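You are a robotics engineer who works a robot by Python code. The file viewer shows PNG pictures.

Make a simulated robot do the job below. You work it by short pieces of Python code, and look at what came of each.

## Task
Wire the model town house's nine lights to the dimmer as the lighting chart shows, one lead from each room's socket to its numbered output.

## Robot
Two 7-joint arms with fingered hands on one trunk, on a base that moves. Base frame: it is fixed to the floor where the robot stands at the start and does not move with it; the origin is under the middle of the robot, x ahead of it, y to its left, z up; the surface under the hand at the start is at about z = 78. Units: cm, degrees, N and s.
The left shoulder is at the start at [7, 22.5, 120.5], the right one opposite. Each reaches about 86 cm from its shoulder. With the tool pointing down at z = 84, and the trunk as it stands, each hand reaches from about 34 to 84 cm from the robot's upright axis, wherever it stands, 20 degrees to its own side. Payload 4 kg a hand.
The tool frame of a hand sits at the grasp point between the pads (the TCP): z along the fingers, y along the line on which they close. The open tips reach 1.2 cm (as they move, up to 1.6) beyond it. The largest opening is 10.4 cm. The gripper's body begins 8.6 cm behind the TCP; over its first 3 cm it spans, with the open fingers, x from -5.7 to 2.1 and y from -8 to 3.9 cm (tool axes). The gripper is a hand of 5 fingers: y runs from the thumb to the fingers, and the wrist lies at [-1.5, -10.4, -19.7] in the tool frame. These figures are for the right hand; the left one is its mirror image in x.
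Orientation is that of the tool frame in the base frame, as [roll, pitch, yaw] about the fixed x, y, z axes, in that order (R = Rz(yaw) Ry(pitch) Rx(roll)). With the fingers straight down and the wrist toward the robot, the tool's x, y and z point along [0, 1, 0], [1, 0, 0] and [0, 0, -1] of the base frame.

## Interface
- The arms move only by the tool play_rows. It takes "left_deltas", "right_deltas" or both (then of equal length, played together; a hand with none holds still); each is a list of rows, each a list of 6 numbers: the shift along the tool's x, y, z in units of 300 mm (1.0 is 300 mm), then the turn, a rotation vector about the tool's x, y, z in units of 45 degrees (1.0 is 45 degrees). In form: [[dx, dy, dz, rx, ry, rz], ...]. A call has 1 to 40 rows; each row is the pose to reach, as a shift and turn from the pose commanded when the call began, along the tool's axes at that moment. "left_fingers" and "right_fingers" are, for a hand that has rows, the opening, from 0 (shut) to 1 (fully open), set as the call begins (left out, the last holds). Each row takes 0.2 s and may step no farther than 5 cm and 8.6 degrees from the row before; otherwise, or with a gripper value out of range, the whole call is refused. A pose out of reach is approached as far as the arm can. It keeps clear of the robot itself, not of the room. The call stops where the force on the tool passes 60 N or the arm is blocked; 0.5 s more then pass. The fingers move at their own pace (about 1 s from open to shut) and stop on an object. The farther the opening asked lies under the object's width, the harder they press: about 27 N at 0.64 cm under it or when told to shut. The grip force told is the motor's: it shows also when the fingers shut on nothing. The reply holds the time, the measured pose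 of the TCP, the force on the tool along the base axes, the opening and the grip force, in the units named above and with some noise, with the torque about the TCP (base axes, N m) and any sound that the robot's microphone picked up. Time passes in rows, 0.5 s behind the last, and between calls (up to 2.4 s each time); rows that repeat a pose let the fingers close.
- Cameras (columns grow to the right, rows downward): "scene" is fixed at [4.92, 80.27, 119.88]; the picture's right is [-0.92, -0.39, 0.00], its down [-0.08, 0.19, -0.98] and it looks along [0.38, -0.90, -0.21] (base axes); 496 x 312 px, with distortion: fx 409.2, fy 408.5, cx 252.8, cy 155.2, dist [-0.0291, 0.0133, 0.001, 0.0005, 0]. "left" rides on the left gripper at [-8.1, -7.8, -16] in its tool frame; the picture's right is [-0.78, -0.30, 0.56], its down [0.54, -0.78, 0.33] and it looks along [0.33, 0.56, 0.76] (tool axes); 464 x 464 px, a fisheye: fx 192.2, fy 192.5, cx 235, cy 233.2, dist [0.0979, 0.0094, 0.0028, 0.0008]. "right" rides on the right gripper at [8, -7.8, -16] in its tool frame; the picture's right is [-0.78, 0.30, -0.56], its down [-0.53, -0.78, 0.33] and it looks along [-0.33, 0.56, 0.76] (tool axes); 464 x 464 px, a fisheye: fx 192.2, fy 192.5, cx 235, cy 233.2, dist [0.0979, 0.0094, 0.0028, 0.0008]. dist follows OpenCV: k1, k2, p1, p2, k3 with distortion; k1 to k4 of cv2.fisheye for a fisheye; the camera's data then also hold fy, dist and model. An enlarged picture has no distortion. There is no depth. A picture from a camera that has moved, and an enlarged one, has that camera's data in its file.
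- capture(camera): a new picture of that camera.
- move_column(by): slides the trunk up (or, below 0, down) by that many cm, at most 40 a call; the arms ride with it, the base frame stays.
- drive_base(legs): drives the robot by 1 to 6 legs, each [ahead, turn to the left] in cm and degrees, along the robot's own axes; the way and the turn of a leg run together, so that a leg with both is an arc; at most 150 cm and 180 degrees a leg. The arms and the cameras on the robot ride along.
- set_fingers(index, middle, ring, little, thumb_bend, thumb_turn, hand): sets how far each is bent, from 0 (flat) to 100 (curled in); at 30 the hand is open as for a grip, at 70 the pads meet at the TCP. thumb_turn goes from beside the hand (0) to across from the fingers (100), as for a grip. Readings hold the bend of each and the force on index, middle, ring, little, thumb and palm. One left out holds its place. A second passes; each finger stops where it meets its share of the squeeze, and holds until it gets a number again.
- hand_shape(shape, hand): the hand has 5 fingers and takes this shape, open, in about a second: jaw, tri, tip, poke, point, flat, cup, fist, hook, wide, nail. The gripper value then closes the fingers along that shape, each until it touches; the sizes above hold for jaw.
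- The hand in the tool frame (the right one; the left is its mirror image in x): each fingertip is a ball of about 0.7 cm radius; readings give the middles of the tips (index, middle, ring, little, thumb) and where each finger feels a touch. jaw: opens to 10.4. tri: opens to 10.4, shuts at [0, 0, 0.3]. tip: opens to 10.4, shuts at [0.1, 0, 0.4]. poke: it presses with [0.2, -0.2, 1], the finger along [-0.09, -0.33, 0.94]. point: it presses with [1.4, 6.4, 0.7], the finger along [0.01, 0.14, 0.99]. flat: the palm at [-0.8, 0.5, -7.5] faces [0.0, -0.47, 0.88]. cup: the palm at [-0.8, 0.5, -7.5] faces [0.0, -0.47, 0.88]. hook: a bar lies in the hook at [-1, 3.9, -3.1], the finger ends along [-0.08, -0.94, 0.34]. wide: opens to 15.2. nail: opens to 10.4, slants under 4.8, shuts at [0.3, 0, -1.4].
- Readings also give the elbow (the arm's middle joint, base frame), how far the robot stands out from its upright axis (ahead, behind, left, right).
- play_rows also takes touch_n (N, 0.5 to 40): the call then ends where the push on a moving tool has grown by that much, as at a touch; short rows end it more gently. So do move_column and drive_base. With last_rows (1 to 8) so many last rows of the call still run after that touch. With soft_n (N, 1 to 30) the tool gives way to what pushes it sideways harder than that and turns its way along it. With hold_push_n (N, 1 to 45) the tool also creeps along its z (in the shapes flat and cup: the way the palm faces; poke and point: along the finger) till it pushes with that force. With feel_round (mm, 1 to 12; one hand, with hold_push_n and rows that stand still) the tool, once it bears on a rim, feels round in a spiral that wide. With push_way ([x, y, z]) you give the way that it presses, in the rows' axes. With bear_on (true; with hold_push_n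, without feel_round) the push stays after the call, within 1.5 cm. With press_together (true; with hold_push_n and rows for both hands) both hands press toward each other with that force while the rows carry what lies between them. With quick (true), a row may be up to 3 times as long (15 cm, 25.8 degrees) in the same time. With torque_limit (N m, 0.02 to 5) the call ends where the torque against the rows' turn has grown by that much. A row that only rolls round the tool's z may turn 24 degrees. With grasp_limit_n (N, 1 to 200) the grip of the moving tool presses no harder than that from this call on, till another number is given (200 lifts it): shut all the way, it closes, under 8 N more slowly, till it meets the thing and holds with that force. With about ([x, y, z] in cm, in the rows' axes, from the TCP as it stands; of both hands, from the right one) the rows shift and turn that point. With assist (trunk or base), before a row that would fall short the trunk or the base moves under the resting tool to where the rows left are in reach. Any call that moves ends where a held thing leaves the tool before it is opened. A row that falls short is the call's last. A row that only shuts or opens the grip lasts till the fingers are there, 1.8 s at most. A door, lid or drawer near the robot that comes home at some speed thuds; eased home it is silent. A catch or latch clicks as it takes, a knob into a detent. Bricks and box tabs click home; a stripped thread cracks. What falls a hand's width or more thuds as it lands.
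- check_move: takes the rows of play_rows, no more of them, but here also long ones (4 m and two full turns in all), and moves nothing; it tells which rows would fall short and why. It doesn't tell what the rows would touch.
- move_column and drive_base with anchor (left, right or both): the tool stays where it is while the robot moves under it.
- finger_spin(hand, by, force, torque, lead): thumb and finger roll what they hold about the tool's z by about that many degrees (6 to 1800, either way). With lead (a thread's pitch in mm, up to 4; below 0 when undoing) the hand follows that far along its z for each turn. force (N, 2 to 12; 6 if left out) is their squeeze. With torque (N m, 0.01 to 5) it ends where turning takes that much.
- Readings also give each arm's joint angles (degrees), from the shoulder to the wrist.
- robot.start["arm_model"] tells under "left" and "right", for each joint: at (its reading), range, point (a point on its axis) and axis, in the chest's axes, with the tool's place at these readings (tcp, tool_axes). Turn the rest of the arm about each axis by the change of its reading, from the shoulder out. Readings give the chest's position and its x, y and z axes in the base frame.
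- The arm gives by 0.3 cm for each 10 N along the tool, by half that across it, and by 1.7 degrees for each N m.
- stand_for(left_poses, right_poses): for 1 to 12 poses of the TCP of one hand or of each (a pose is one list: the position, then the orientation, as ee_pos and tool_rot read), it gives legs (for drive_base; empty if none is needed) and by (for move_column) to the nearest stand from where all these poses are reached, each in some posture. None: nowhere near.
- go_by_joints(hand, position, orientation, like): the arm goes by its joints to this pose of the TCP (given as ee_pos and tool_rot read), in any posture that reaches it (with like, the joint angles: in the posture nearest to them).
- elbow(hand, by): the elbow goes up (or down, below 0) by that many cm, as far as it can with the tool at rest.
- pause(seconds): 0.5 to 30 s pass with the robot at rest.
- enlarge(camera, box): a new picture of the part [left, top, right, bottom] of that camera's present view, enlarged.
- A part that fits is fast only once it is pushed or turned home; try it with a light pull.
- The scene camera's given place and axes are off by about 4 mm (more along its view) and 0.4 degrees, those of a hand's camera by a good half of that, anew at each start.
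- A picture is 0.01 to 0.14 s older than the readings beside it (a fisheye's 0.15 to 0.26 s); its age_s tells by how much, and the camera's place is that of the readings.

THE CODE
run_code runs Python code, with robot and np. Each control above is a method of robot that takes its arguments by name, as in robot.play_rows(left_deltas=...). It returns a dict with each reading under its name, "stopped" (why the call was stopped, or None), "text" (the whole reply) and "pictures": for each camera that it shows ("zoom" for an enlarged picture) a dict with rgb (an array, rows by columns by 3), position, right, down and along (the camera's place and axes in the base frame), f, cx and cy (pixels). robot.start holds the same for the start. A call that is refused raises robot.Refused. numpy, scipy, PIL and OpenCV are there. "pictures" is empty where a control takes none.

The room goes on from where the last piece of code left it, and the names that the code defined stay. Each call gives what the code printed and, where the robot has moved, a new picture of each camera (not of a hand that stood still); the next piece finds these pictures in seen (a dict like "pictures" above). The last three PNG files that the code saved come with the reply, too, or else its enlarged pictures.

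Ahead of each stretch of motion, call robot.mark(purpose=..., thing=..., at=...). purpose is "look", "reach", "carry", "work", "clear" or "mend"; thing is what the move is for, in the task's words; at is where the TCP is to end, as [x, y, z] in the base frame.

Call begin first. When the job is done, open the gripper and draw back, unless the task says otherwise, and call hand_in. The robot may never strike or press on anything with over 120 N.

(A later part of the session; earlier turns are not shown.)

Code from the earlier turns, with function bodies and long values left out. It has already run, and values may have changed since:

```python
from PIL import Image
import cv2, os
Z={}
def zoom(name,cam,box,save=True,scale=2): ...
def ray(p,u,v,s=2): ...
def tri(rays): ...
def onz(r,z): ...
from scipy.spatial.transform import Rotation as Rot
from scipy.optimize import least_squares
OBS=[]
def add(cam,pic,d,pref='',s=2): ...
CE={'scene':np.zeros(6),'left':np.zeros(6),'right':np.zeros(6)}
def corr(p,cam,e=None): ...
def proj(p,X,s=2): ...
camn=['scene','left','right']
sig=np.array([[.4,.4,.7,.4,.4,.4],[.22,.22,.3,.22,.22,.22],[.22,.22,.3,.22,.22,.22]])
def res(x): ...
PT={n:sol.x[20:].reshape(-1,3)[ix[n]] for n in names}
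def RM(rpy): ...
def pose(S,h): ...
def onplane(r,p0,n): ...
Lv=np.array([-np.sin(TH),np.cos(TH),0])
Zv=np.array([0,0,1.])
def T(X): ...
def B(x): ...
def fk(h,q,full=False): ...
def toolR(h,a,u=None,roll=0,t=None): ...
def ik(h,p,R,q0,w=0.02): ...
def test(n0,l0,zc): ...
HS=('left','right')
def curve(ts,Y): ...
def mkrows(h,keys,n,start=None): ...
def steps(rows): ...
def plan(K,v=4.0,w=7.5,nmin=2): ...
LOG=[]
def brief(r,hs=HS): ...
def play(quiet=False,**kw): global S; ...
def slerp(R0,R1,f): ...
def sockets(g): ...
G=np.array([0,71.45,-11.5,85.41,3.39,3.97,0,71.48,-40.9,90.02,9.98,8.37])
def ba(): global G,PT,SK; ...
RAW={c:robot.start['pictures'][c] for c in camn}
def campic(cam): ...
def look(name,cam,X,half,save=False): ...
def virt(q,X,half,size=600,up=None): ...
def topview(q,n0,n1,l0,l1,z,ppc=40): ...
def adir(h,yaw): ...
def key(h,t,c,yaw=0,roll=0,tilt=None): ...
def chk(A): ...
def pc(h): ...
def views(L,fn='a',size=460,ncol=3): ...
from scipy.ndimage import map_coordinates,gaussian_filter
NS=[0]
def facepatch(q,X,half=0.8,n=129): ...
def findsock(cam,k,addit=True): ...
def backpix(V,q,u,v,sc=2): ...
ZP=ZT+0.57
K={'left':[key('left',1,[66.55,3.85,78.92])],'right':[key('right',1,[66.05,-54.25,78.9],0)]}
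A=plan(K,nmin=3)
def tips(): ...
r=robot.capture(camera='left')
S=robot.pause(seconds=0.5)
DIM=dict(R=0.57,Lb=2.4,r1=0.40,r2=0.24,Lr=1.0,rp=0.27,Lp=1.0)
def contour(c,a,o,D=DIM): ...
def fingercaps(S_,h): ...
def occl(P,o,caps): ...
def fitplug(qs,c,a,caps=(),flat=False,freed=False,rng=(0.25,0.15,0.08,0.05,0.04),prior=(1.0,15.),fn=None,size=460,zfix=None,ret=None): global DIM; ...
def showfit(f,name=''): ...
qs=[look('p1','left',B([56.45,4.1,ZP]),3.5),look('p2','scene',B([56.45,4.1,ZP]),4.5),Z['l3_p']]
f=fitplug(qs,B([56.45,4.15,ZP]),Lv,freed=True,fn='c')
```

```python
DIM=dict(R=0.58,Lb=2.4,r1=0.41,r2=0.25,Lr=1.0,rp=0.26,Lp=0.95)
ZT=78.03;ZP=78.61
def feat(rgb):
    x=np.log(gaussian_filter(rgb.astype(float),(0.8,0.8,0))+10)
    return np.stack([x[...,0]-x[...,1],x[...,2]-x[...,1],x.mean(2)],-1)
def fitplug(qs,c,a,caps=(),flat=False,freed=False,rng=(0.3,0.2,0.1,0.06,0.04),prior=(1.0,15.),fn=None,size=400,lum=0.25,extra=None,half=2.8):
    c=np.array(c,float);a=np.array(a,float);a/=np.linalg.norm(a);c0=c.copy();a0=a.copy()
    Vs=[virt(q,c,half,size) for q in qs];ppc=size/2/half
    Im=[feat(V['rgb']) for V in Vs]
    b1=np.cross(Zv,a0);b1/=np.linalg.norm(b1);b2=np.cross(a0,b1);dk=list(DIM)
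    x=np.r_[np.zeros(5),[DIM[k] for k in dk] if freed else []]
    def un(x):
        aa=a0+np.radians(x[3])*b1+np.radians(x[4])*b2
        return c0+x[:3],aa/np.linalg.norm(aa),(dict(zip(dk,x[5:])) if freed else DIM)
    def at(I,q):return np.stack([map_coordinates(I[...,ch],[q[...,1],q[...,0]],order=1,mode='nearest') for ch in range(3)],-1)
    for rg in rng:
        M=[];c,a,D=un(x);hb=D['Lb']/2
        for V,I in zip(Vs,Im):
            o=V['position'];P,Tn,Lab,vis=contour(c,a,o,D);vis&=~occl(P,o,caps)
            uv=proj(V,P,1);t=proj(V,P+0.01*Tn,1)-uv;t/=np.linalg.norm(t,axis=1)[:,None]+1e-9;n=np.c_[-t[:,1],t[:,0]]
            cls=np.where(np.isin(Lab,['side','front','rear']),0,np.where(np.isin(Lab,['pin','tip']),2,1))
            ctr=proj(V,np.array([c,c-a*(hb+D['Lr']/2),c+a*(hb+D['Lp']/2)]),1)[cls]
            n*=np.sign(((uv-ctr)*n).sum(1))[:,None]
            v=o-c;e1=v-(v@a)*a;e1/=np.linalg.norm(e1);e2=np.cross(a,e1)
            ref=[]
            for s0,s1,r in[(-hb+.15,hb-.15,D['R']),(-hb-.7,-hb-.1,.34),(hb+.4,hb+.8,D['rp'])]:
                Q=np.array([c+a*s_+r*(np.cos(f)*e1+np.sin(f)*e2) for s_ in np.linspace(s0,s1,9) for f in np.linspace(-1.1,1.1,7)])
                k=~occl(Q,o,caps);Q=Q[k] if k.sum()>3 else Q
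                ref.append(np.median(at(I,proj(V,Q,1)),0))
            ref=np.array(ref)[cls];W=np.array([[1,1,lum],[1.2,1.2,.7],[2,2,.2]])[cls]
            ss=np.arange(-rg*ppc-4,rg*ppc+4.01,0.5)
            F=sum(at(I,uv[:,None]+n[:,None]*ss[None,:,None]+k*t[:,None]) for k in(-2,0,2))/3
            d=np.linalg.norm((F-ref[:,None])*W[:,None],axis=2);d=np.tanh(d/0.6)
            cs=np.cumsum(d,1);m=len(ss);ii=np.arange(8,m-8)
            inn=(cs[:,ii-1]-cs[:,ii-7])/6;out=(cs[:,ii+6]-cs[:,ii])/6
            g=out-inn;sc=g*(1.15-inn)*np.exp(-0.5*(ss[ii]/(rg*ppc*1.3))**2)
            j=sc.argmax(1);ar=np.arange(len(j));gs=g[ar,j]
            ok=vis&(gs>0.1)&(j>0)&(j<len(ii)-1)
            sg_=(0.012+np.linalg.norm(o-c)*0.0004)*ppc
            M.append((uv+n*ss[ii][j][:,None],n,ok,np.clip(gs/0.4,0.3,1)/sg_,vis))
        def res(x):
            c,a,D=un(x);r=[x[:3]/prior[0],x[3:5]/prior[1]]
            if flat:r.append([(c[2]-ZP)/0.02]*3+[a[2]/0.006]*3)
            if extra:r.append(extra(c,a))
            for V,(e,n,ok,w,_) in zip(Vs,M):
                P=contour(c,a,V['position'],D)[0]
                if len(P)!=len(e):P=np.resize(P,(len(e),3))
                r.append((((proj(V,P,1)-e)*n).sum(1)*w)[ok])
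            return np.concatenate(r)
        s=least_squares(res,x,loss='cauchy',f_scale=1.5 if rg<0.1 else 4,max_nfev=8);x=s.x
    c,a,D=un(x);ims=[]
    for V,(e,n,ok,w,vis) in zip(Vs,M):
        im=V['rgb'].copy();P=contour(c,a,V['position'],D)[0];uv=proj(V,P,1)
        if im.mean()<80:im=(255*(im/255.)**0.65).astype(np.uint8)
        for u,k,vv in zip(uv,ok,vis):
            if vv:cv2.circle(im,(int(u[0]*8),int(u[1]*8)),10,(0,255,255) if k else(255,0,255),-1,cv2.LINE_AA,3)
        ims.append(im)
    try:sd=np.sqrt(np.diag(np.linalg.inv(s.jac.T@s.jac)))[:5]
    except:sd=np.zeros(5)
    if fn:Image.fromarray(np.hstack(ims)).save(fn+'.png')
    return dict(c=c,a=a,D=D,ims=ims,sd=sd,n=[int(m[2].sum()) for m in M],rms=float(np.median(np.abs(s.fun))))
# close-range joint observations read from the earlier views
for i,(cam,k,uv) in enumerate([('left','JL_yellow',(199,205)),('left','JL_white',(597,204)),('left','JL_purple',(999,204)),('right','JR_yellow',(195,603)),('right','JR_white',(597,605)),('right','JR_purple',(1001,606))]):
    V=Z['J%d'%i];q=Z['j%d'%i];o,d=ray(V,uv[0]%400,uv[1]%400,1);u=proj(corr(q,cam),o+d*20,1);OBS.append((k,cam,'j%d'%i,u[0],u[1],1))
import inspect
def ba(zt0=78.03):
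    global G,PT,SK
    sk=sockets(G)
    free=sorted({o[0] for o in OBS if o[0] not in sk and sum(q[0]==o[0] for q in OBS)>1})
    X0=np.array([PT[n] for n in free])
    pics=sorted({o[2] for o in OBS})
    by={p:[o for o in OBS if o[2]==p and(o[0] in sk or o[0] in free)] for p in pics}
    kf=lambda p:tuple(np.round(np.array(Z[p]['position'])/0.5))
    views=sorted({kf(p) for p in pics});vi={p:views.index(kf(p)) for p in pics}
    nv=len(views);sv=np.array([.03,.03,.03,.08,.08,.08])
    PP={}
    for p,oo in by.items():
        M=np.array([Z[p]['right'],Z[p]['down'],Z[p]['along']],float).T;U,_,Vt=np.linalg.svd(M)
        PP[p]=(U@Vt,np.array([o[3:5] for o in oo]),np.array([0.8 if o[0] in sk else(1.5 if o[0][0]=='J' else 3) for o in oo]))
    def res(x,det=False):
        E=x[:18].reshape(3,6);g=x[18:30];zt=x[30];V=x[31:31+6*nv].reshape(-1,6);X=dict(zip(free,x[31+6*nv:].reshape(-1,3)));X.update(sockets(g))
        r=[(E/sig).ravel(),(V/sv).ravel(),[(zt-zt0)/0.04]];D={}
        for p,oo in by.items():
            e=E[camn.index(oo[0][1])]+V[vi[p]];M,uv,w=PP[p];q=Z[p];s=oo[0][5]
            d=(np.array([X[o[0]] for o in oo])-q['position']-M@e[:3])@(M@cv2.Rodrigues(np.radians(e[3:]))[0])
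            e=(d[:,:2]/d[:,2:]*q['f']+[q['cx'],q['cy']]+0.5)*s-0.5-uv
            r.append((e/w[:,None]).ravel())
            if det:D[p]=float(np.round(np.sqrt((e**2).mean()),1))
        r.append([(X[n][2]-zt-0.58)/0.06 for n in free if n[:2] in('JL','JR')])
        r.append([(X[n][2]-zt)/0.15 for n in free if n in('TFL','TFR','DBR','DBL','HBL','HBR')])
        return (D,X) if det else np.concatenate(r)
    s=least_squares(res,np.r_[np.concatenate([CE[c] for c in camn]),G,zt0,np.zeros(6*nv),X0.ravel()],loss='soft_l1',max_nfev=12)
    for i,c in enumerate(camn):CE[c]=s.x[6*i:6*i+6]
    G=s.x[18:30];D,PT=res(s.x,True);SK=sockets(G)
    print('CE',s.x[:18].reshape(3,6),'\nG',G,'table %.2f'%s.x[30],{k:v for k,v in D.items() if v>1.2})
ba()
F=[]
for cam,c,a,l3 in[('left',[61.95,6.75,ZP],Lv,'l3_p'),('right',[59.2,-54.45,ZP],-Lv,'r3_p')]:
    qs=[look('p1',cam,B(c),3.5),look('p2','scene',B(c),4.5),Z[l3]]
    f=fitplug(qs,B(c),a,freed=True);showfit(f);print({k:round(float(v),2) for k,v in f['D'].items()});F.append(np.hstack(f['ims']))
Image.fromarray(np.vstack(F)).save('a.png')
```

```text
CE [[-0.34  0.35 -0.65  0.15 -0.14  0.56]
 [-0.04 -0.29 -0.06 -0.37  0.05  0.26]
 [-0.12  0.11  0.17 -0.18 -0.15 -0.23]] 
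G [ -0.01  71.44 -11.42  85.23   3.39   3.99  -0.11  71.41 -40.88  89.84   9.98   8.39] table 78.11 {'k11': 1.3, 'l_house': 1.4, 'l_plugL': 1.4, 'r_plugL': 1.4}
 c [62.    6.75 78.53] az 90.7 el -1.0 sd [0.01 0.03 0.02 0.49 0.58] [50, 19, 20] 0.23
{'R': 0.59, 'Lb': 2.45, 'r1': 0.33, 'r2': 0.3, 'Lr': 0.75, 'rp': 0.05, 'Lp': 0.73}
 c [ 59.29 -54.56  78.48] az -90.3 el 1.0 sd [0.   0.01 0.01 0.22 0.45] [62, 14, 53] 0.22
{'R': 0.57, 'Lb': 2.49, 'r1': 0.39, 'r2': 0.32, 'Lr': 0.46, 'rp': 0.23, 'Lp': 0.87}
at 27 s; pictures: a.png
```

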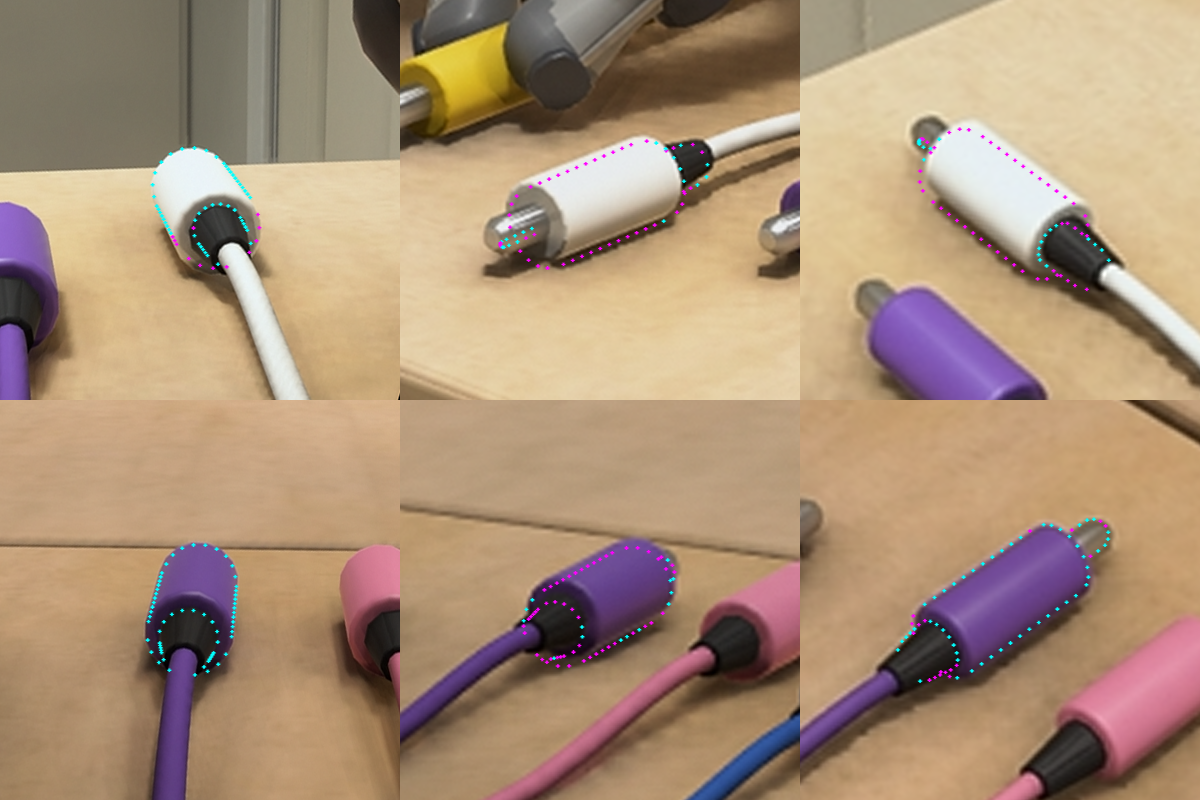

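```python
for k in['D1','D3','D6','D8']:findsock('left',k,False)
for k in['HALL','LANDING','PARLOUR']:findsock('right',k,False)
for k in['D1','D5','D9','KITCHEN','STUDIO']:findsock('scene',k,False)
for h in HS:
    p=campic(h);q=look('p1',h,pc(h),3);print(h,p['position'],q['position'],np.array(p['along'])-q['along'])
    q=look('p1',h,pc(h),3);print(q['position'],q['age_s'])
F=[]
for cam,c,a,l3 in[('left',[61.95,6.75,ZP],Lv,'j1'),('right',[59.2,-54.45,ZP],-Lv,'j5')]:
    for q in [look('p1',cam,B(c),3.5),look('p2','scene',B(c),4.5),Z[l3],Z[cam[0]+'3_p']]:
        ex=lambda cc,aa:np.r_[(T(cc)[1]-c[1])/0.003,(aa-a)/0.002]
        f=fitplug([q],B(c),a,extra=ex,size=300);showfit(f,cam);F.append(f['ims'][0])
Image.fromarray(np.vstack([np.hstack(F[:4]),np.hstack(F[4:])])).save('a.png')
```

```text
left D1 dl,dz [-0.19, -0.148] cost 0.02
left D3 dl,dz [-0.174, -0.156] cost 0.02
left D6 dl,dz [-0.171, -0.148] cost 0.02
left D8 dl,dz [-0.165, -0.143] cost 0.03
right HALL dl,dz [-0.12, -0.114] cost 0.01
right LANDING dl,dz [-0.121, -0.211] cost 0.01
right PARLOUR dl,dz [0.004, -0.114] cost 0.14
scene D1 dl,dz [-0.011, -0.25] cost 0.91
scene D5 dl,dz [-0.257, 0.217] cost 0.76
scene D9 dl,dz [-0.089, -0.147] cost 0.86
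scene KITCHEN dl,dz [-0.045, -0.038] cost 0.01
scene STUDIO dl,dz [0.018, -0.062] cost 0.01
left [ 55.96 -22.84  84.29] [ 55.76 -23.02  84.26] [-0.  0.  0.]
[ 55.76 -23.02  84.26] 0.175
right [ 51.32 -46.22  84.44] [ 51.45 -46.27  84.38] [ 0. -0.  0.]
[ 51.45 -46.27  84.38] 0.182
left c [62.02  6.75 78.46] az 90.0 el 0.0 sd [0.01 0.   0.01 0.11 0.12] [41] 0.21
left c [62.06  6.75 78.61] az 90.0 el 0.0 sd [0.03 0.01 0.02 0.11 0.11] [48] 0.17
left c [61.85  6.75 78.7 ] az 90.0 el 0.0 sd [0.01 0.   0.01 0.11 0.11] [42] 0.09
left c [62.14  6.75 78.51] az 90.0 el 0.0 sd [0.01 0.   0.02 0.12 0.12] [43] 0.15
right c [ 59.29 -54.45  78.5 ] az -90.0 el 0.1 sd [0.   0.   0.01 0.1  0.15] [55] 0.59
right c [ 59.21 -54.45  78.61] az -90.0 el 0.0 sd [0.02 0.01 0.02 0.11 0.11] [57] 0.12
right c [ 59.13 -54.45  78.61] az -90.0 el 0.0 sd [0.01 0.   0.01 0.11 0.11] [52] 0.47
right c [ 59.18 -54.45  78.55] az -90.0 el 0.0 sd [0.02 0.   0.02 0.11 0.12] [47] 0.46
at 27 s; pictures: a.png
```

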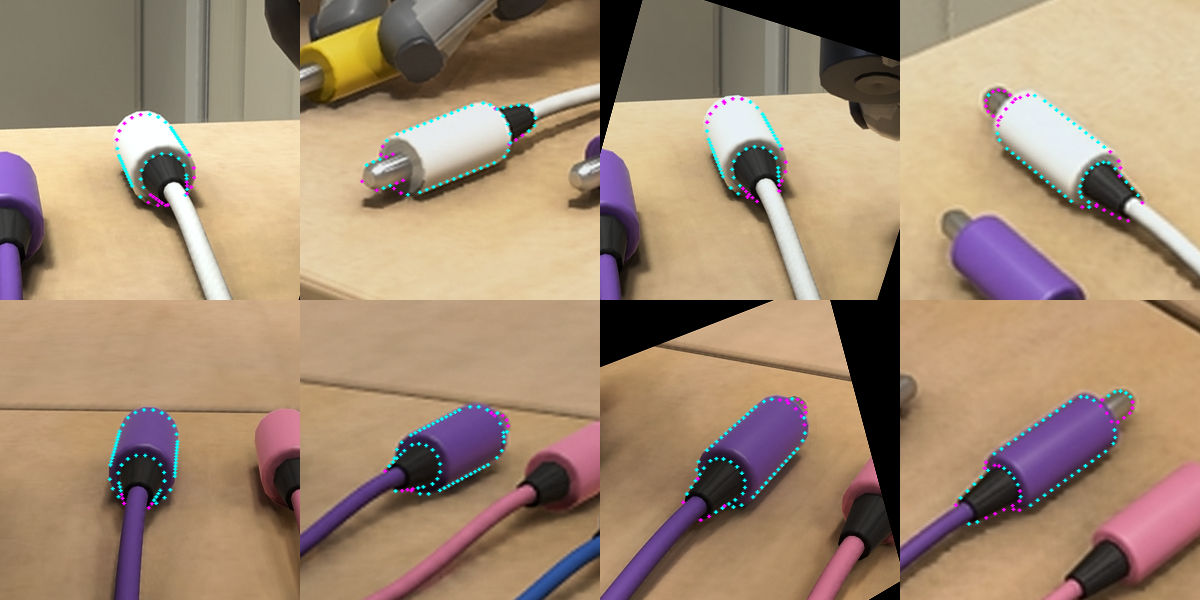

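```python
def cmp(Sx,h,q,lab):
    p,R=pose(Sx,h);M=np.array([q['right'],q['down'],q['along']]).T
    p0,R0=pose(robot.start,h);q0=RAW[h];M0=R0.T@np.array([q0['right'],q0['down'],q0['along']]).T
    print(lab,h,'cam in tool',R.T@(q['position']-p),'rot diff',np.degrees(Rot.from_matrix(R.T@M@M0.T).as_rotvec()))
for h in HS:cmp(robot.start,h,RAW[h],'start')
cmp(LOG[0],'right',Z['r2_dim'],'t8');cmp(LOG[1],'left',Z['j0'],'t21');cmp(LOG[1],'right',Z['j3'],'t21')
cmp(S,'left',Z['k%d'%(NS[0]-9)],'now');cmp(S,'right',Z['k%d'%(NS[0]-6)],'now')
for h in HS:
    if h in seen:cmp(S,h,seen[h],'seen')
print(open('now.json').read()[:1500])
```

```text
start left cam in tool [ -8.01  -7.78 -15.82] rot diff [ 0.  0. -0.]
start right cam in tool [  8.07  -7.77 -15.84] rot diff [-0. -0.  0.]
t8 right cam in tool [  8.   -7.9 -15.9] rot diff [0.21 0.06 0.03]
t21 left cam in tool [ -7.91  -7.98 -15.93] rot diff [ 0.15 -0.28  0.01]
t21 right cam in tool [  7.99  -7.96 -16.08] rot diff [ 0.12  0.11 -0.06]
now left cam in tool [ -8.18  -7.95 -15.94] rot diff [ 0.   -0.22  0.2 ]
now right cam in tool [  8.09  -7.64 -15.78] rot diff [-0.02  0.07  0.07]
seen left cam in tool [ -8.18  -7.95 -15.94] rot diff [ 0.   -0.21  0.2 ]
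seen right cam in tool [  8.1   -7.64 -15.77] rot diff [-0.02  0.07  0.07]
{"scene": "pics/097_scene", "right": "pics/097_right", "left": "pics/097_left"}
at 27 s; pictures: none, as the robot has not moved
```

```python
import io,contextlib
def quiet(f,*a,**k):
    with contextlib.redirect_stdout(io.StringIO()):return f(*a,**k)
for k in['D1','D2','D3','D6','D7','D8']:quiet(findsock,'left',k)
for k in['HALL','LANDING','PARLOUR','STUDIO']:quiet(findsock,'right',k)
SV=np.array([.07,.07,.07,.1,.1,.1])
def ba(zt0=78.03):
    global G,PT,SK
    sk=sockets(G)
    free=sorted({o[0] for o in OBS if o[0] not in sk and sum(q[0]==o[0] for q in OBS)>1})
    X0=np.array([PT[n] for n in free])
    pics=sorted({o[2] for o in OBS})
    by={p:[o for o in OBS if o[2]==p and(o[0] in sk or o[0] in free)] for p in pics}
    kf=lambda p:tuple(np.round(np.array(Z[p]['position'])/0.5))
    views=sorted({kf(p) for p in pics});vi={p:views.index(kf(p)) for p in pics};nv=len(views)
    PP={}
    for p,oo in by.items():
        M=np.array([Z[p]['right'],Z[p]['down'],Z[p]['along']],float).T;U,_,Vt=np.linalg.svd(M)
        PP[p]=(U@Vt,np.array([o[3:5] for o in oo]),np.array([0.8 if o[0] in sk else(1.5 if o[0][0]=='J' else 3) for o in oo]))
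    def res(x,det=False):
        E=x[:18].reshape(3,6);g=x[18:30];zt=x[30];V=x[31:31+6*nv].reshape(-1,6);X=dict(zip(free,x[31+6*nv:].reshape(-1,3)));X.update(sockets(g))
        r=[(E/sig).ravel(),(V/SV).ravel(),[(zt-zt0)/0.05]];D={}
        for p,oo in by.items():
            e=E[camn.index(oo[0][1])]+V[vi[p]]*(oo[0][1]!='scene');M,uv,w=PP[p];q=Z[p];s=oo[0][5]
            d=(np.array([X[o[0]] for o in oo])-q['position']-M@e[:3])@(M@cv2.Rodrigues(np.radians(e[3:]))[0])
            e=(d[:,:2]/d[:,2:]*q['f']+[q['cx'],q['cy']]+0.5)*s-0.5-uv
            r.append((e/w[:,None]).ravel())
            if det:D[p]=float(np.round(np.sqrt((e**2).mean()),1))
        r.append([(X[n][2]-zt-0.58)/0.06 for n in free if n[:2] in('JL','JR')])
        r.append([(X[n][2]-zt)/0.15 for n in free if n in('TFL','TFR','DBR','DBL','HBL','HBR')])
        return (D,X) if det else np.concatenate(r)
    s=least_squares(res,np.r_[np.concatenate([CE[c] for c in camn]),G,zt0,np.zeros(6*nv),X0.ravel()],loss='soft_l1',f_scale=2,max_nfev=10)
    for i,c in enumerate(camn):CE[c]=s.x[6*i:6*i+6]
    G=s.x[18:30];D,PT=res(s.x,True);SK=sockets(G)
    print('CE',s.x[:18].reshape(3,6),'\nG',G,'table %.2f'%s.x[30],{k:v for k,v in D.items() if v>1.5},'V rms',np.sqrt((s.x[31:31+6*nv].reshape(-1,6)**2).mean(0)))
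ba()
caps=fingercaps(S,'left')+fingercaps(S,'right')
F=[]
for cam,c,a,fl in[('right',[64.0,-54.5,ZP],-Lv,True),('right',[62.4,-51.8,ZP],-Lv,True),('left',[66.6,4.1,ZP],Lv,False)]:
    qs=[look('p1',cam,B(c),3.5),look('p2','scene',B(c),4.5)]
    f=fitplug(qs,B(c),a,caps=caps,flat=fl,size=330);showfit(f,cam);F.append(np.vstack(f['ims']))
Image.fromarray(np.hstack(F)).save('a.png')
```

```text
Traceback (most recent call last):
  File "code31", line 6, in <module>
    for k in['HALL','LANDING','PARLOUR','STUDIO']:quiet(findsock,'right',k)
                                                  ~~~~~^^^^^^^^^^^^^^^^^^^^
  File "code31", line 4, in quiet
    with contextlib.redirect_stdout(io.StringIO()):return f(*a,**k)
                                                          ~^^^^^^^^
  File "code21", line 10, in findsock
    NS[0]+=1;nm='k%d'%NS[0];q=look(nm,cam,SK[k],1.6)
                              ~~~~^^^^^^^^^^^^^^^^^^
  File "code17", line 21, in look
    q=robot.enlarge(camera=cam,box=[int(round(b)) for b in box])['pictures']['zoom'];q['cam']=cam;Z[name]=q
      ~~~~~~~~~~~~~^^^^^^^^^^^^^^^^^^^^^^^^^^^^^^^^^^^^^^^^^^^^^
Refused: 484 is not a number from 0 to 464
at 27 s; pictures: 134_zoom.png, 135_zoom.png, 136_zoom.png
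```

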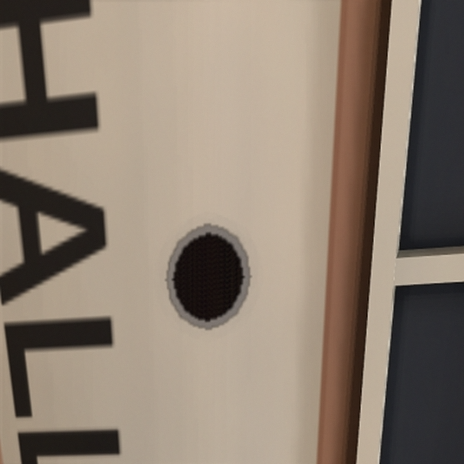

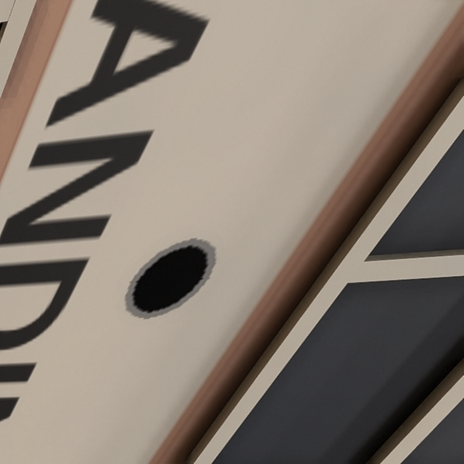

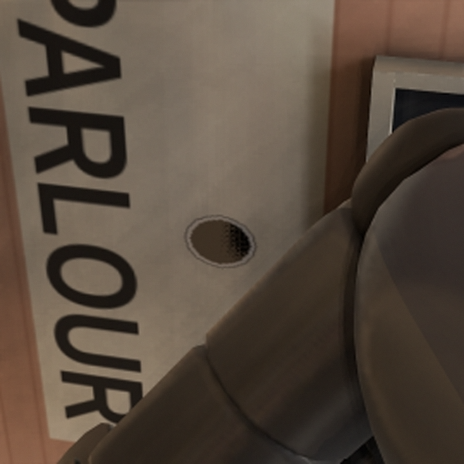

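```python
SV=np.array([.07,.07,.07,.1,.1,.1])
def ba(zt0=78.03):
    global G,PT,SK
    sk=sockets(G)
    free=sorted({o[0] for o in OBS if o[0] not in sk and sum(q[0]==o[0] for q in OBS)>1})
    X0=np.array([PT[n] for n in free])
    pics=sorted({o[2] for o in OBS})
    by={p:[o for o in OBS if o[2]==p and(o[0] in sk or o[0] in free)] for p in pics}
    kf=lambda p:tuple(np.round(np.array(Z[p]['position'])/0.5))
    views=sorted({kf(p) for p in pics});vi={p:views.index(kf(p)) for p in pics};nv=len(views)
    PP={}
    for p,oo in by.items():
        M=np.array([Z[p]['right'],Z[p]['down'],Z[p]['along']],float).T;U,_,Vt=np.linalg.svd(M)
        PP[p]=(U@Vt,np.array([o[3:5] for o in oo]),np.array([0.8 if o[0] in sk else(1.5 if o[0][0]=='J' else 3) for o in oo]))
    def res(x,det=False):
        E=x[:18].reshape(3,6);g=x[18:30];zt=x[30];V=x[31:31+6*nv].reshape(-1,6);X=dict(zip(free,x[31+6*nv:].reshape(-1,3)));X.update(sockets(g))
        r=[(E/sig).ravel(),(V/SV).ravel(),[(zt-zt0)/0.05]];D={}
        for p,oo in by.items():
            e=E[camn.index(oo[0][1])]+V[vi[p]]*(oo[0][1]!='scene');M,uv,w=PP[p];q=Z[p];s=oo[0][5]
            d=(np.array([X[o[0]] for o in oo])-q['position']-M@e[:3])@(M@cv2.Rodrigues(np.radians(e[3:]))[0])
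            e=(d[:,:2]/d[:,2:]*q['f']+[q['cx'],q['cy']]+0.5)*s-0.5-uv
            r.append((e/w[:,None]).ravel())
            if det:D[p]=float(np.round(np.sqrt((e**2).mean()),1))
        r.append([(X[n][2]-zt-0.58)/0.06 for n in free if n[:2] in('JL','JR')])
        r.append([(X[n][2]-zt)/0.15 for n in free if n in('TFL','TFR','DBR','DBL','HBL','HBR')])
        return (D,X) if det else np.concatenate(r)
    s=least_squares(res,np.r_[np.concatenate([CE[c] for c in camn]),G,zt0,np.zeros(6*nv),X0.ravel()],loss='soft_l1',f_scale=2,max_nfev=10)
    for i,c in enumerate(camn):CE[c]=s.x[6*i:6*i+6]
    G=s.x[18:30];D,PT=res(s.x,True);SK=sockets(G)
    print('CE',s.x[:18].reshape(3,6),'\nG',G,'table %.2f'%s.x[30],{k:v for k,v in D.items() if v>1.5},'V rms',np.sqrt((s.x[31:31+6*nv].reshape(-1,6)**2).mean(0)))
ba()
caps=fingercaps(S,'left')+fingercaps(S,'right')
F=[]
for cam,c,a,fl in[('right',[64.0,-54.5,ZP],-Lv,True),('right',[62.4,-51.8,ZP],-Lv,True),('left',[66.6,4.1,ZP],Lv,False)]:
    qs=[look('p1',cam,B(c),3.5),look('p2','scene',B(c),4.5)]
    f=fitplug(qs,B(c),a,caps=caps,flat=fl,size=330);showfit(f,cam);F.append(np.vstack(f['ims']))
Image.fromarray(np.hstack(F)).save('a.png')
```

```text
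CE [[-0.34  0.35 -0.66  0.15 -0.14  0.57]
 [-0.08 -0.26 -0.04 -0.37  0.06  0.26]
 [-0.11  0.12  0.15 -0.2  -0.16 -0.23]] 
G [ -0.01  71.45 -11.43  85.22   3.4    3.99  -0.11  71.44 -40.91  89.82   9.99   8.4 ] table 78.09 {'k11': 1.6, 'k31': 1.8, 'k32': 2.0, 'k33': 1.9, 'k34': 2.5, 'k36': 2.4, 'k37': 2.2} V rms [0.05 0.06 0.06 0.03 0.03 0.01]
right c [ 64.2  -53.83  78.6 ] az -91.0 el -0.2 sd [0.01 0.04 0.01 0.34 0.21] [43, 23] 0.39
right c [ 62.5  -51.65  78.61] az -89.7 el 0.3 sd [0.01 0.04 0.01 0.26 0.21] [55, 21] 0.24
left c [66.44  4.86 78.59] az 103.6 el 9.7 sd [0.03 0.15 0.02 5.23 3.3 ] [20, 27] 0.23
at 27 s; pictures: a.png
```

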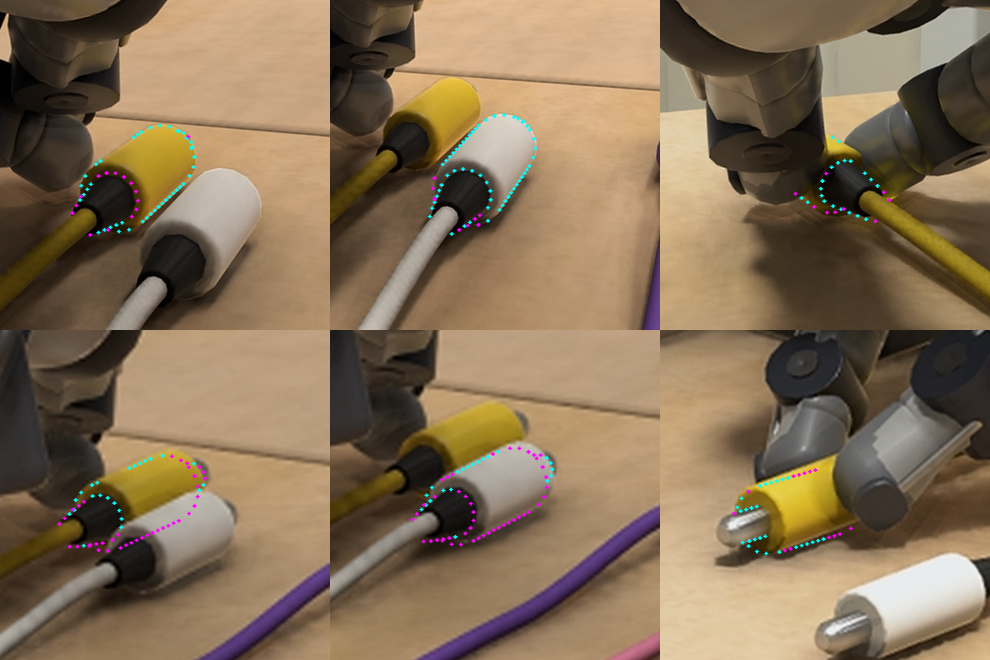

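```python
K={'left':[key('left',1,[65.8,3.9,81.5])],'right':[key('right',1,[65.0,-55.0,81.2],0)]}
A=plan(K,v=1.0)
robot.mark(purpose='mend',thing='right plug of the yellow lead',at=K['right'][-1][1].tolist())
play(**A,left_fingers=0,right_fingers=0,grasp_limit_n=10)
tips()
views([('left',pc('left'),2.8),('scene',pc('left'),3.5),('right',B([63.5,-53.5,ZP]),4)],size=400)
```

```text
t 27.9 stopped: stopped in row 1 (right hand): the held thing left the tool; the commanded pose is now the measured one
  left T [66.68  3.59 79.21] rot [-179.7, -46.3, 80.3] F [-0.08 -0.12  3.4 ] w 0.23 g 18.7 q [78.6, 28.8, -122.3, 79.4, 29.1, -77.6, 68.4]
  right T [ 66.16 -54.1   79.17] rot [-179.8, 46.0, 80.7] F [-0.2  -0.03 -0.1 ] w 0.01 g 18.4 q [74.5, 22.8, -115.0, 74.9, 25.5, -78.2, 62.4]
  > left_touch: [[-0.24, 0.57, 0.43], -, -, -, [-0.09, -0.54, 0.42]]
  > left joints allow a turn about the tool's z of: [110.0, -80.0]
  > right joints allow a turn about the tool's z of: [70.0, -100.0]
  > stopped in row 1 (right hand): the held thing left the tool; the commanded pose is now the measured one
left pc [66.65  3.84 78.97] tips [[-0.2, 0.92, 0.41], [0.08, -1.04, 0.2]] ff [19.8, 0.0, 0.0, 0.1, 19.0, 0.0] bend [67.0, 100.0, 100.0, 100.0, 68.0, 100.0]
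right pc [ 66.13 -54.35  78.93] tips [[0.4, -0.88, -0.18], [-0.79, 0.41, -0.09]] ff [0.0, 0.0, 0.0, 0.1, 0.0, 0.0] bend [74.0, 97.0, 99.0, 100.0, 71.0, 100.0]
at 28 s; pictures: scene, a.png
```

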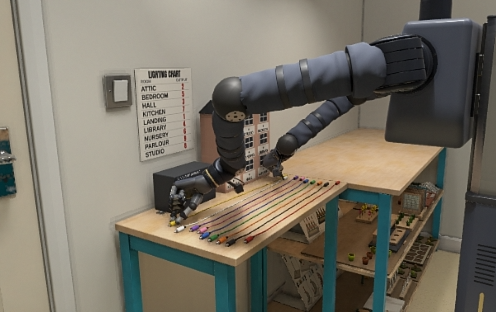

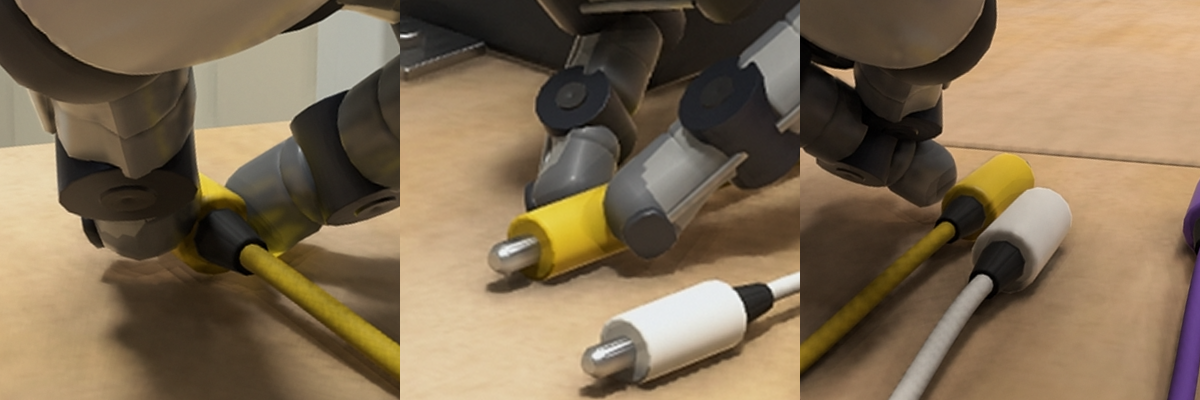

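```python
K={'left':[key('left',0.3,[66.65,3.85,79.0]),key('left',1,[66.3,3.9,80.2])],'right':[key('right',1,[65.0,-55.0,81.2],0)]}
A=plan(K,v=0.8)
play(**A,grasp_limit_n=10)
tips()
views([('left',pc('left'),2.8),('scene',pc('left'),3.5),('right',B([63.5,-53.5,ZP]),4)],size=400)
```

```text
t 29.5 stopped: None
  left T [66.43  3.39 80.41] rot [179.7, -46.0, 80.8] F [ 0.36 -0.35 -0.5 ] w 0.34 g 4.4 q [79.9, 30.2, -121.8, 82.1, 29.0, -78.8, 68.3]
  right T [ 65.08 -54.72  81.38] rot [-179.7, 46.0, 80.8] F [-0.43 -0.48  0.3 ] w 0.01 g 10.0 q [76.8, 26.2, -114.4, 81.3, 25.6, -81.1, 62.0]
  > left_touch: [[-0.18, 0.53, 0.61], -, -, -, [-0.25, -0.55, 0.46]]
  > left joints allow a turn about the tool's z of: [120.0, -80.0]
  > right joints allow a turn about the tool's z of: [80.0, -110.0]
left pc [66.41  3.65 80.17] tips [[-0.1, 1.06, 0.53], [-0.21, -1.23, 0.29]] ff [4.2, 0.1, 0.1, 0.0, 4.4, 0.2] bend [66.0, 100.0, 100.0, 100.0, 67.0, 100.0]
right pc [ 65.05 -54.97  81.14] tips [[0.24, -0.4, 0.12], [-0.73, 0.08, 0.11]] ff [0.1, 0.0, 0.1, 0.0, 0.0, 0.0] bend [72.0, 93.0, 95.0, 96.0, 70.0, 100.0]
at 30 s; pictures: scene, right, left, a.png
```

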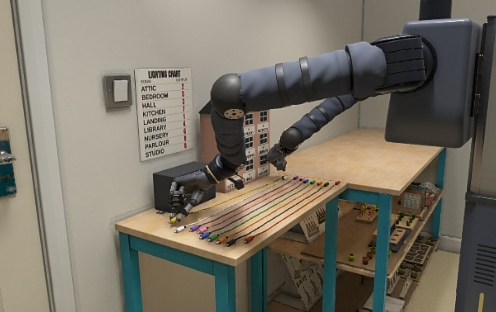

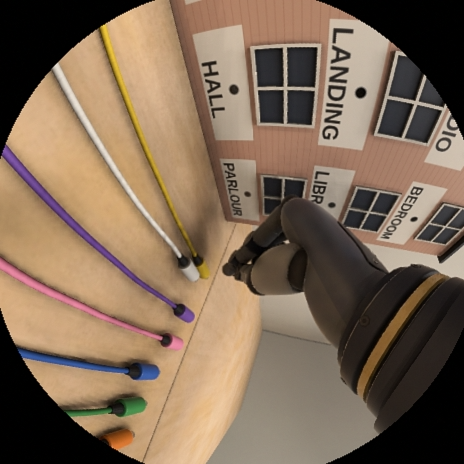

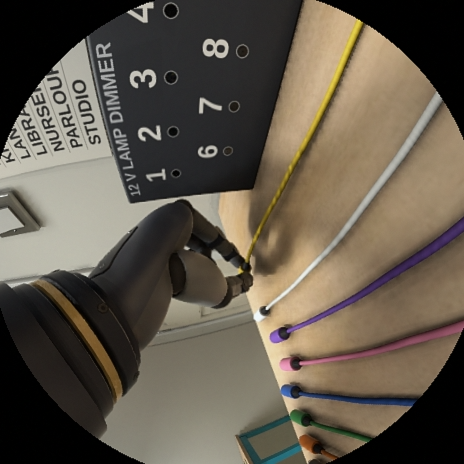

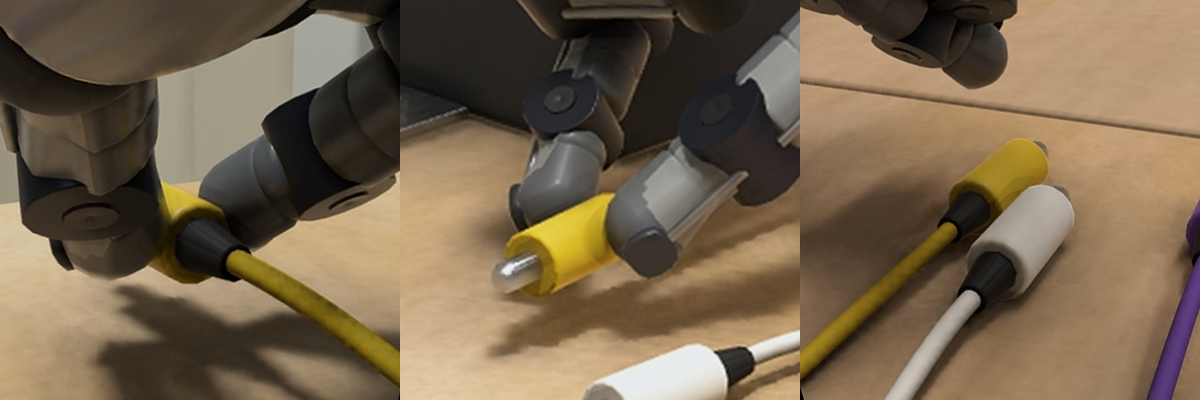

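```python
def fitplug(qs,c,a,caps=(),flat=False,rng=(0.35,0.25,0.15,0.1,0.06,0.05),prior=(1.0,15.),fn=None,size=400,lum=0.25,extra=None,half=2.8,sv=None):
    c=np.array(c,float);a=np.array(a,float);a/=np.linalg.norm(a);c0=c.copy();a0=a.copy();D=DIM;hb=D['Lb']/2
    Vs=[virt(q,c,half,size) for q in qs];ppc=size/2/half;Im=[feat(V['rgb']) for V in Vs]
    sv=np.array([q.get('sv',0.05 if q['cam']=='scene' else 0.1) for q in qs] if sv is None else sv)
    b1=np.cross(Zv,a0);b1/=np.linalg.norm(b1);b2=np.cross(a0,b1);x=np.zeros(5+2*len(qs))
    def un(x):
        aa=a0+np.radians(x[3])*b1+np.radians(x[4])*b2
        return c0+x[:3],aa/np.linalg.norm(aa),x[5:].reshape(-1,2)*ppc
    def at(I,q):return np.stack([map_coordinates(I[...,ch],[q[...,1],q[...,0]],order=1,mode='nearest') for ch in range(3)],-1)
    for it,rg in enumerate(rng):
        M=[];c,a,SH=un(x)
        for V,I,sh in zip(Vs,Im,SH):
            o=V['position'];P,Tn,Lab,vis=contour(c,a,o,D);vis&=~occl(P,o,caps)
            uv=proj(V,P,1);t=proj(V,P+0.01*Tn,1)-uv;uv=uv+sh;t/=np.linalg.norm(t,axis=1)[:,None]+1e-9;n=np.c_[-t[:,1],t[:,0]]
            cls=np.where(np.isin(Lab,['side','front','rear']),0,np.where(np.isin(Lab,['pin','tip']),2,1))
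            ctr=(proj(V,np.array([c,c-a*(hb+D['Lr']/2),c+a*(hb+D['Lp']/2)]),1)+sh)[cls]
            n*=np.sign(((uv-ctr)*n).sum(1))[:,None]
            v=o-c;e1=v-(v@a)*a;e1/=np.linalg.norm(e1);e2=np.cross(a,e1);ref=[]
            for s0,s1,r in[(-hb+.15,hb-.15,D['R']),(-hb-.7,-hb-.1,.34),(hb+.5,hb+.8,D['rp'])]:
                Q=np.array([c+a*s_+r*(np.cos(f)*e1+np.sin(f)*e2) for s_ in np.linspace(s0,s1,9) for f in np.linspace(-1.1,1.1,7)])
                k=~occl(Q,o,caps);Q=Q[k] if k.sum()>3 else Q
                ref.append(np.median(at(I,proj(V,Q,1)+sh),0))
            ref=np.array(ref)[cls];W=np.array([[1,1,lum],[1.2,1.2,.7],[2,2,.2]])[cls]
            ss=np.arange(-rg*ppc-4,rg*ppc+4.01,0.5)
            F=sum(at(I,uv[:,None]+n[:,None]*ss[None,:,None]+k*t[:,None]) for k in(-2,0,2))/3
            d=np.tanh(np.linalg.norm((F-ref[:,None])*W[:,None],axis=2)/0.7)
            cs=np.cumsum(d,1);ii=np.arange(8,len(ss)-8)
            inn=(cs[:,ii-1]-cs[:,ii-7])/6;g=(cs[:,ii+6]-cs[:,ii])/6-inn
            j=(g*(1.15-inn)*np.exp(-0.5*(ss[ii]/(rg*ppc*1.3))**2)).argmax(1);gs=g[np.arange(len(j)),j]
            ok=vis&(gs>0.08)&(j>0)&(j<len(ii)-1)
            sg_=(0.02+np.linalg.norm(o-c)*0.0003+rg*0.25*(it<3))*ppc
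            M.append((uv+n*ss[ii][j][:,None],n,ok,np.clip(gs/0.35,0.3,1)/sg_,vis))
        def res(x):
            c,a,SH=un(x);r=[x[:3]/prior[0],x[3:5]/prior[1],(x[5:].reshape(-1,2)/sv[:,None]).ravel()]
            if flat:r.append([(c[2]-ZP)/0.01,a[2]/0.005])
            if extra:r.append(extra(c,a))
            for V,(e,n,ok,w,_),sh in zip(Vs,M,SH):
                P=contour(c,a,V['position'],D)[0]
                if len(P)!=len(e):P=np.resize(P,(len(e),3))
                z=(((proj(V,P,1)+sh-e)*n).sum(1)*w)[ok];r.append(np.sign(z)*1.5*np.sqrt(np.log1p((z/1.5)**2)))
            return np.concatenate(r)
        s=least_squares(res,x,max_nfev=6);x=s.x
    c,a,SH=un(x);ims=[]
    for V,(e,n,ok,w,vis),sh in zip(Vs,M,SH):
        im=V['rgb'].copy();uv=proj(V,contour(c,a,V['position'],D)[0],1)+sh
        if im.mean()<80:im=(255*(im/255.)**0.65).astype(np.uint8)
        for u,k,vv in zip(uv,ok,vis):
            if vv:cv2.circle(im,(int(u[0]*8),int(u[1]*8)),10,(0,255,255) if k else(255,0,255),-1,cv2.LINE_AA,3)
        ims.append(im)
    try:sd=np.sqrt(np.diag(np.linalg.inv(s.jac.T@s.jac)))[:5]
    except:sd=np.zeros(5)
    if fn:Image.fromarray(np.hstack(ims)).save(fn+'.png')
    return dict(c=c,a=a,ims=ims,sd=sd,n=[int(m[2].sum()) for m in M],rms=float(np.median(np.abs(s.fun))),sh=x[5:],Vs=Vs)
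caps=fingercaps(S,'left')+fingercaps(S,'right')
F=[]
for cam,c,a,fl in[('right',[64.1,-54.3,ZP],-Lv,True),('right',[62.4,-51.8,ZP],-Lv,True),('left',[66.3,4.25,79.85],Lv,False)]:
    qs=[look('p1',cam,B(c),3.5),look('p2','scene',B(c),4.5)]
    f=fitplug(qs,B(c),a,caps=caps,flat=fl,size=330);showfit(f,cam);print(f['sh']);F.append(np.vstack(f['ims']))
Image.fromarray(np.hstack(F)).save('a.png')
```

```text
right c [ 63.91 -54.11  78.61] az -92.1 el -0.2 sd [0.06 0.1  0.01 0.35 0.24] [40, 27] 0.27
[ 0.01  0.07 -0.    0.09]
right c [ 62.43 -51.71  78.61] az -91.0 el 0.3 sd [0.06 0.09 0.01 0.35 0.24] [60, 47] 0.28
[ 0.   -0.16  0.01 -0.05]
left c [66.13  4.89 79.7 ] az 103.4 el 5.3 sd [0.07 0.11 0.06 2.72 1.55] [16, 37] 0.37
[-0.03  0.06  0.   -0.02]
at 36 s; pictures: a.png
```

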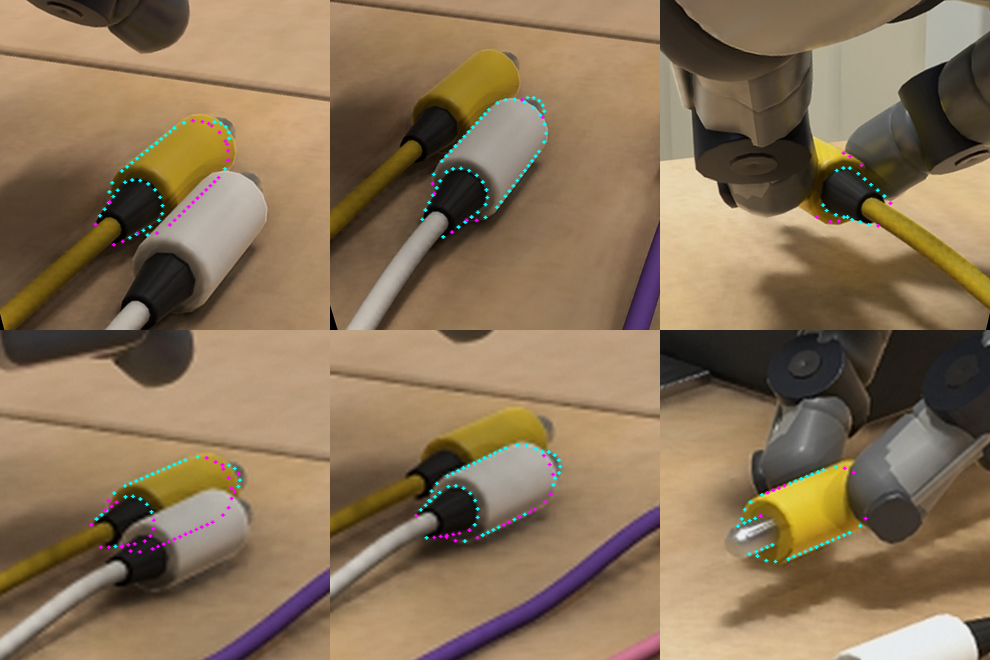

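```python
def fitpts(L,c0,a0,sv=0.07,extra=None):
    c0=np.array(c0,float);a0=np.array(a0,float);b1=np.cross(Zv,a0);b1/=np.linalg.norm(b1);b2=np.cross(a0,b1)
    Vs=[];[Vs.append(l[0]) for l in L if not any(l[0] is v for v in Vs)]
    def un(x):a=a0+np.radians(x[3])*b1+np.radians(x[4])*b2;return c0+x[:3],a/np.linalg.norm(a)
    def res(x):
        c,a=un(x);r=[x[:3]/1.5,x[3:5]/20,x[5:]/sv]
        if extra:r.append(extra(c,a))
        for V,s,u,v in L:
            i=[k for k,w in enumerate(Vs) if w is V][0];ppc=V['f']/np.linalg.norm(c-V['position'])
            r.append(((proj(V,c+a*s,1)-[u,v])/ppc+x[5+2*i:7+2*i])/0.025)
        return np.concatenate(r)
    s=least_squares(res,np.zeros(5+2*len(Vs)));c,a=un(s.x)
    return dict(c=c,a=a,sd=np.sqrt(np.diag(np.linalg.inv(s.jac.T@s.jac)))[:5],n=len(L),rms=float(np.sqrt(np.mean(s.fun**2))),sh=s.x[5:])
V1,V2=f['Vs']
g=fitpts([(V1,-2.2,212,208),(V1,-1.2,181,188),(V2,1.89,78,212),(V2,1.2,108,201)],B([66.3,4.25,79.85]),Lv);showfit(g)
S=robot.pause(seconds=0.5);brief(S,['left']);tips()
qs=[look('p1','left',g['c'],3.5),look('p2','scene',g['c'],4.5)]
f=fitplug(qs,g['c'],g['a'],caps=fingercaps(S,'left'),rng=(0.12,0.1,0.08,0.06),size=500,half=2.5,fn='a');showfit(f);print(f['sh'])
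```

```text
c [66.18  4.66 79.66] az 93.9 el 1.2 sd [0.06 0.11 0.05 1.91 1.5 ] 4 0.45
t 38.5 stopped: None
  left T [66.43  3.4  80.4 ] rot [179.6, -46.0, 80.9] F [ 0.82 -0.67  0.7 ] w 0.34 g 4.7 q [79.9, 30.2, -121.8, 82.0, 29.0, -78.8, 68.3]
  > left_touch: [[-0.17, 0.47, 0.54], -, -, -, [-0.17, -0.62, 0.5]]
left pc [66.4   3.66 80.16] tips [[-0.1, 1.06, 0.53], [0.03, -1.08, 0.28]] ff [4.9, 0.0, 0.0, 0.0, 4.8, 0.0] bend [66.0, 99.0, 100.0, 100.0, 68.0, 100.0]
right pc [ 65.   -55.02  81.12] tips [[0.24, -0.4, 0.12], [-0.73, 0.08, 0.11]] ff [0.0, 0.0, 0.0, 0.0, 0.1, 0.0] bend [72.0, 93.0, 95.0, 96.0, 70.0, 100.0]
 c [66.09  4.83 79.74] az 99.0 el 4.2 sd [0.07 0.12 0.06 3.32 1.97] [16, 39] 0.43
[-0.02  0.05  0.   -0.02]
at 39 s; pictures: scene, a.png
```

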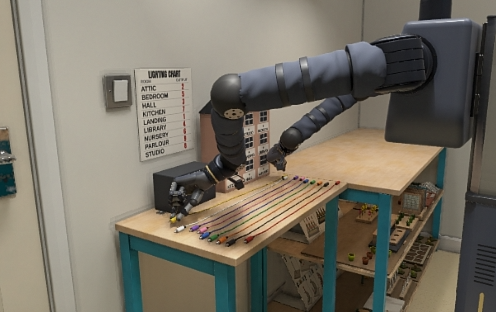

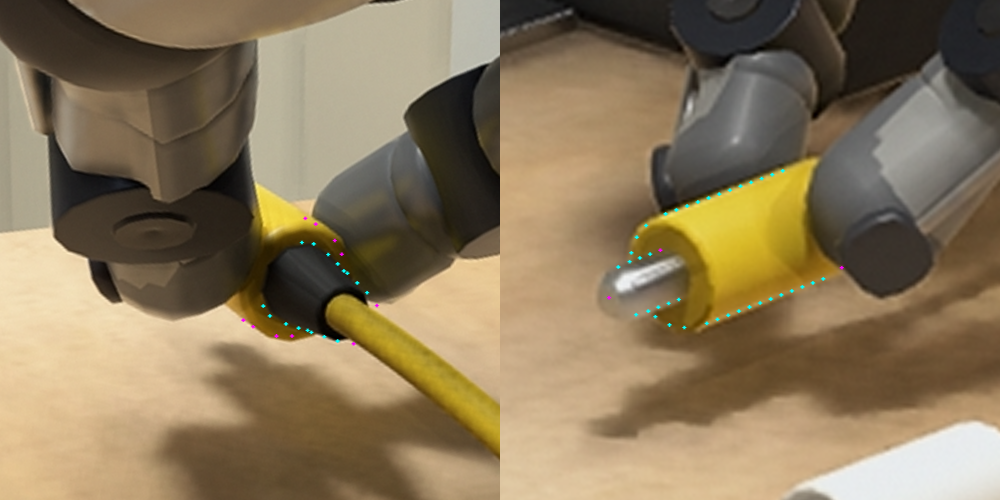

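```python
TILT=50.
K={'right':[key('right',0.4,[64.05,-55.0,80.6],-2),key('right',0.72,[64.05,-54.9,79.15],-2),key('right',1,[64.05,-54.2,78.85],-2)]}
A=plan(K,v=0.55)
robot.mark(purpose='mend',thing='right plug of the yellow lead',at=K['right'][-1][1].tolist())
play(**A,right_fingers=0.155)
tips()
views([('right',pc('right'),3.2),('scene',pc('right'),4.5)],size=450)
```

```text
t 41.3 stopped: None
  left T [66.43  3.4  80.4 ] rot [179.6, -46.0, 80.9] F [-0.28 -0.15  0.  ] w 0.58 g 4.4 q [79.9, 30.2, -121.8, 82.0, 29.0, -78.8, 68.3]
  right T [ 64.05 -53.9   79.29] rot [179.9, 50.1, 78.6] F [-1.   -0.67  0.4 ] w 1.47 g 0.2 q [73.2, 21.9, -115.2, 76.9, 23.9, -85.3, 63.3]
  > left_touch: [[-0.13, 0.49, 0.46], -, -, -, [-0.2, -0.51, 0.43]]
  > right_touch: [-, -, -, -, [0.73, -1.6, 0.04]]
  > right joints allow a turn about the tool's z of: [70.0, -110.0]
left pc [66.4   3.66 80.16] tips [[-0.18, 0.83, 0.38], [0.04, -1.22, 0.33]] ff [4.8, 0.0, 0.0, 0.0, 4.8, 0.0] bend [67.0, 99.0, 100.0, 100.0, 67.0, 100.0]
right pc [ 64.01 -54.16  79.07] tips [[0.08, 1.54, 0.36], [0.01, -1.62, 0.29]] ff [0.1, 0.0, 0.0, 0.0, 0.5, 0.0] bend [63.0, 93.0, 95.0, 96.0, 64.0, 100.0]
at 41 s; pictures: scene, right, a.png
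```

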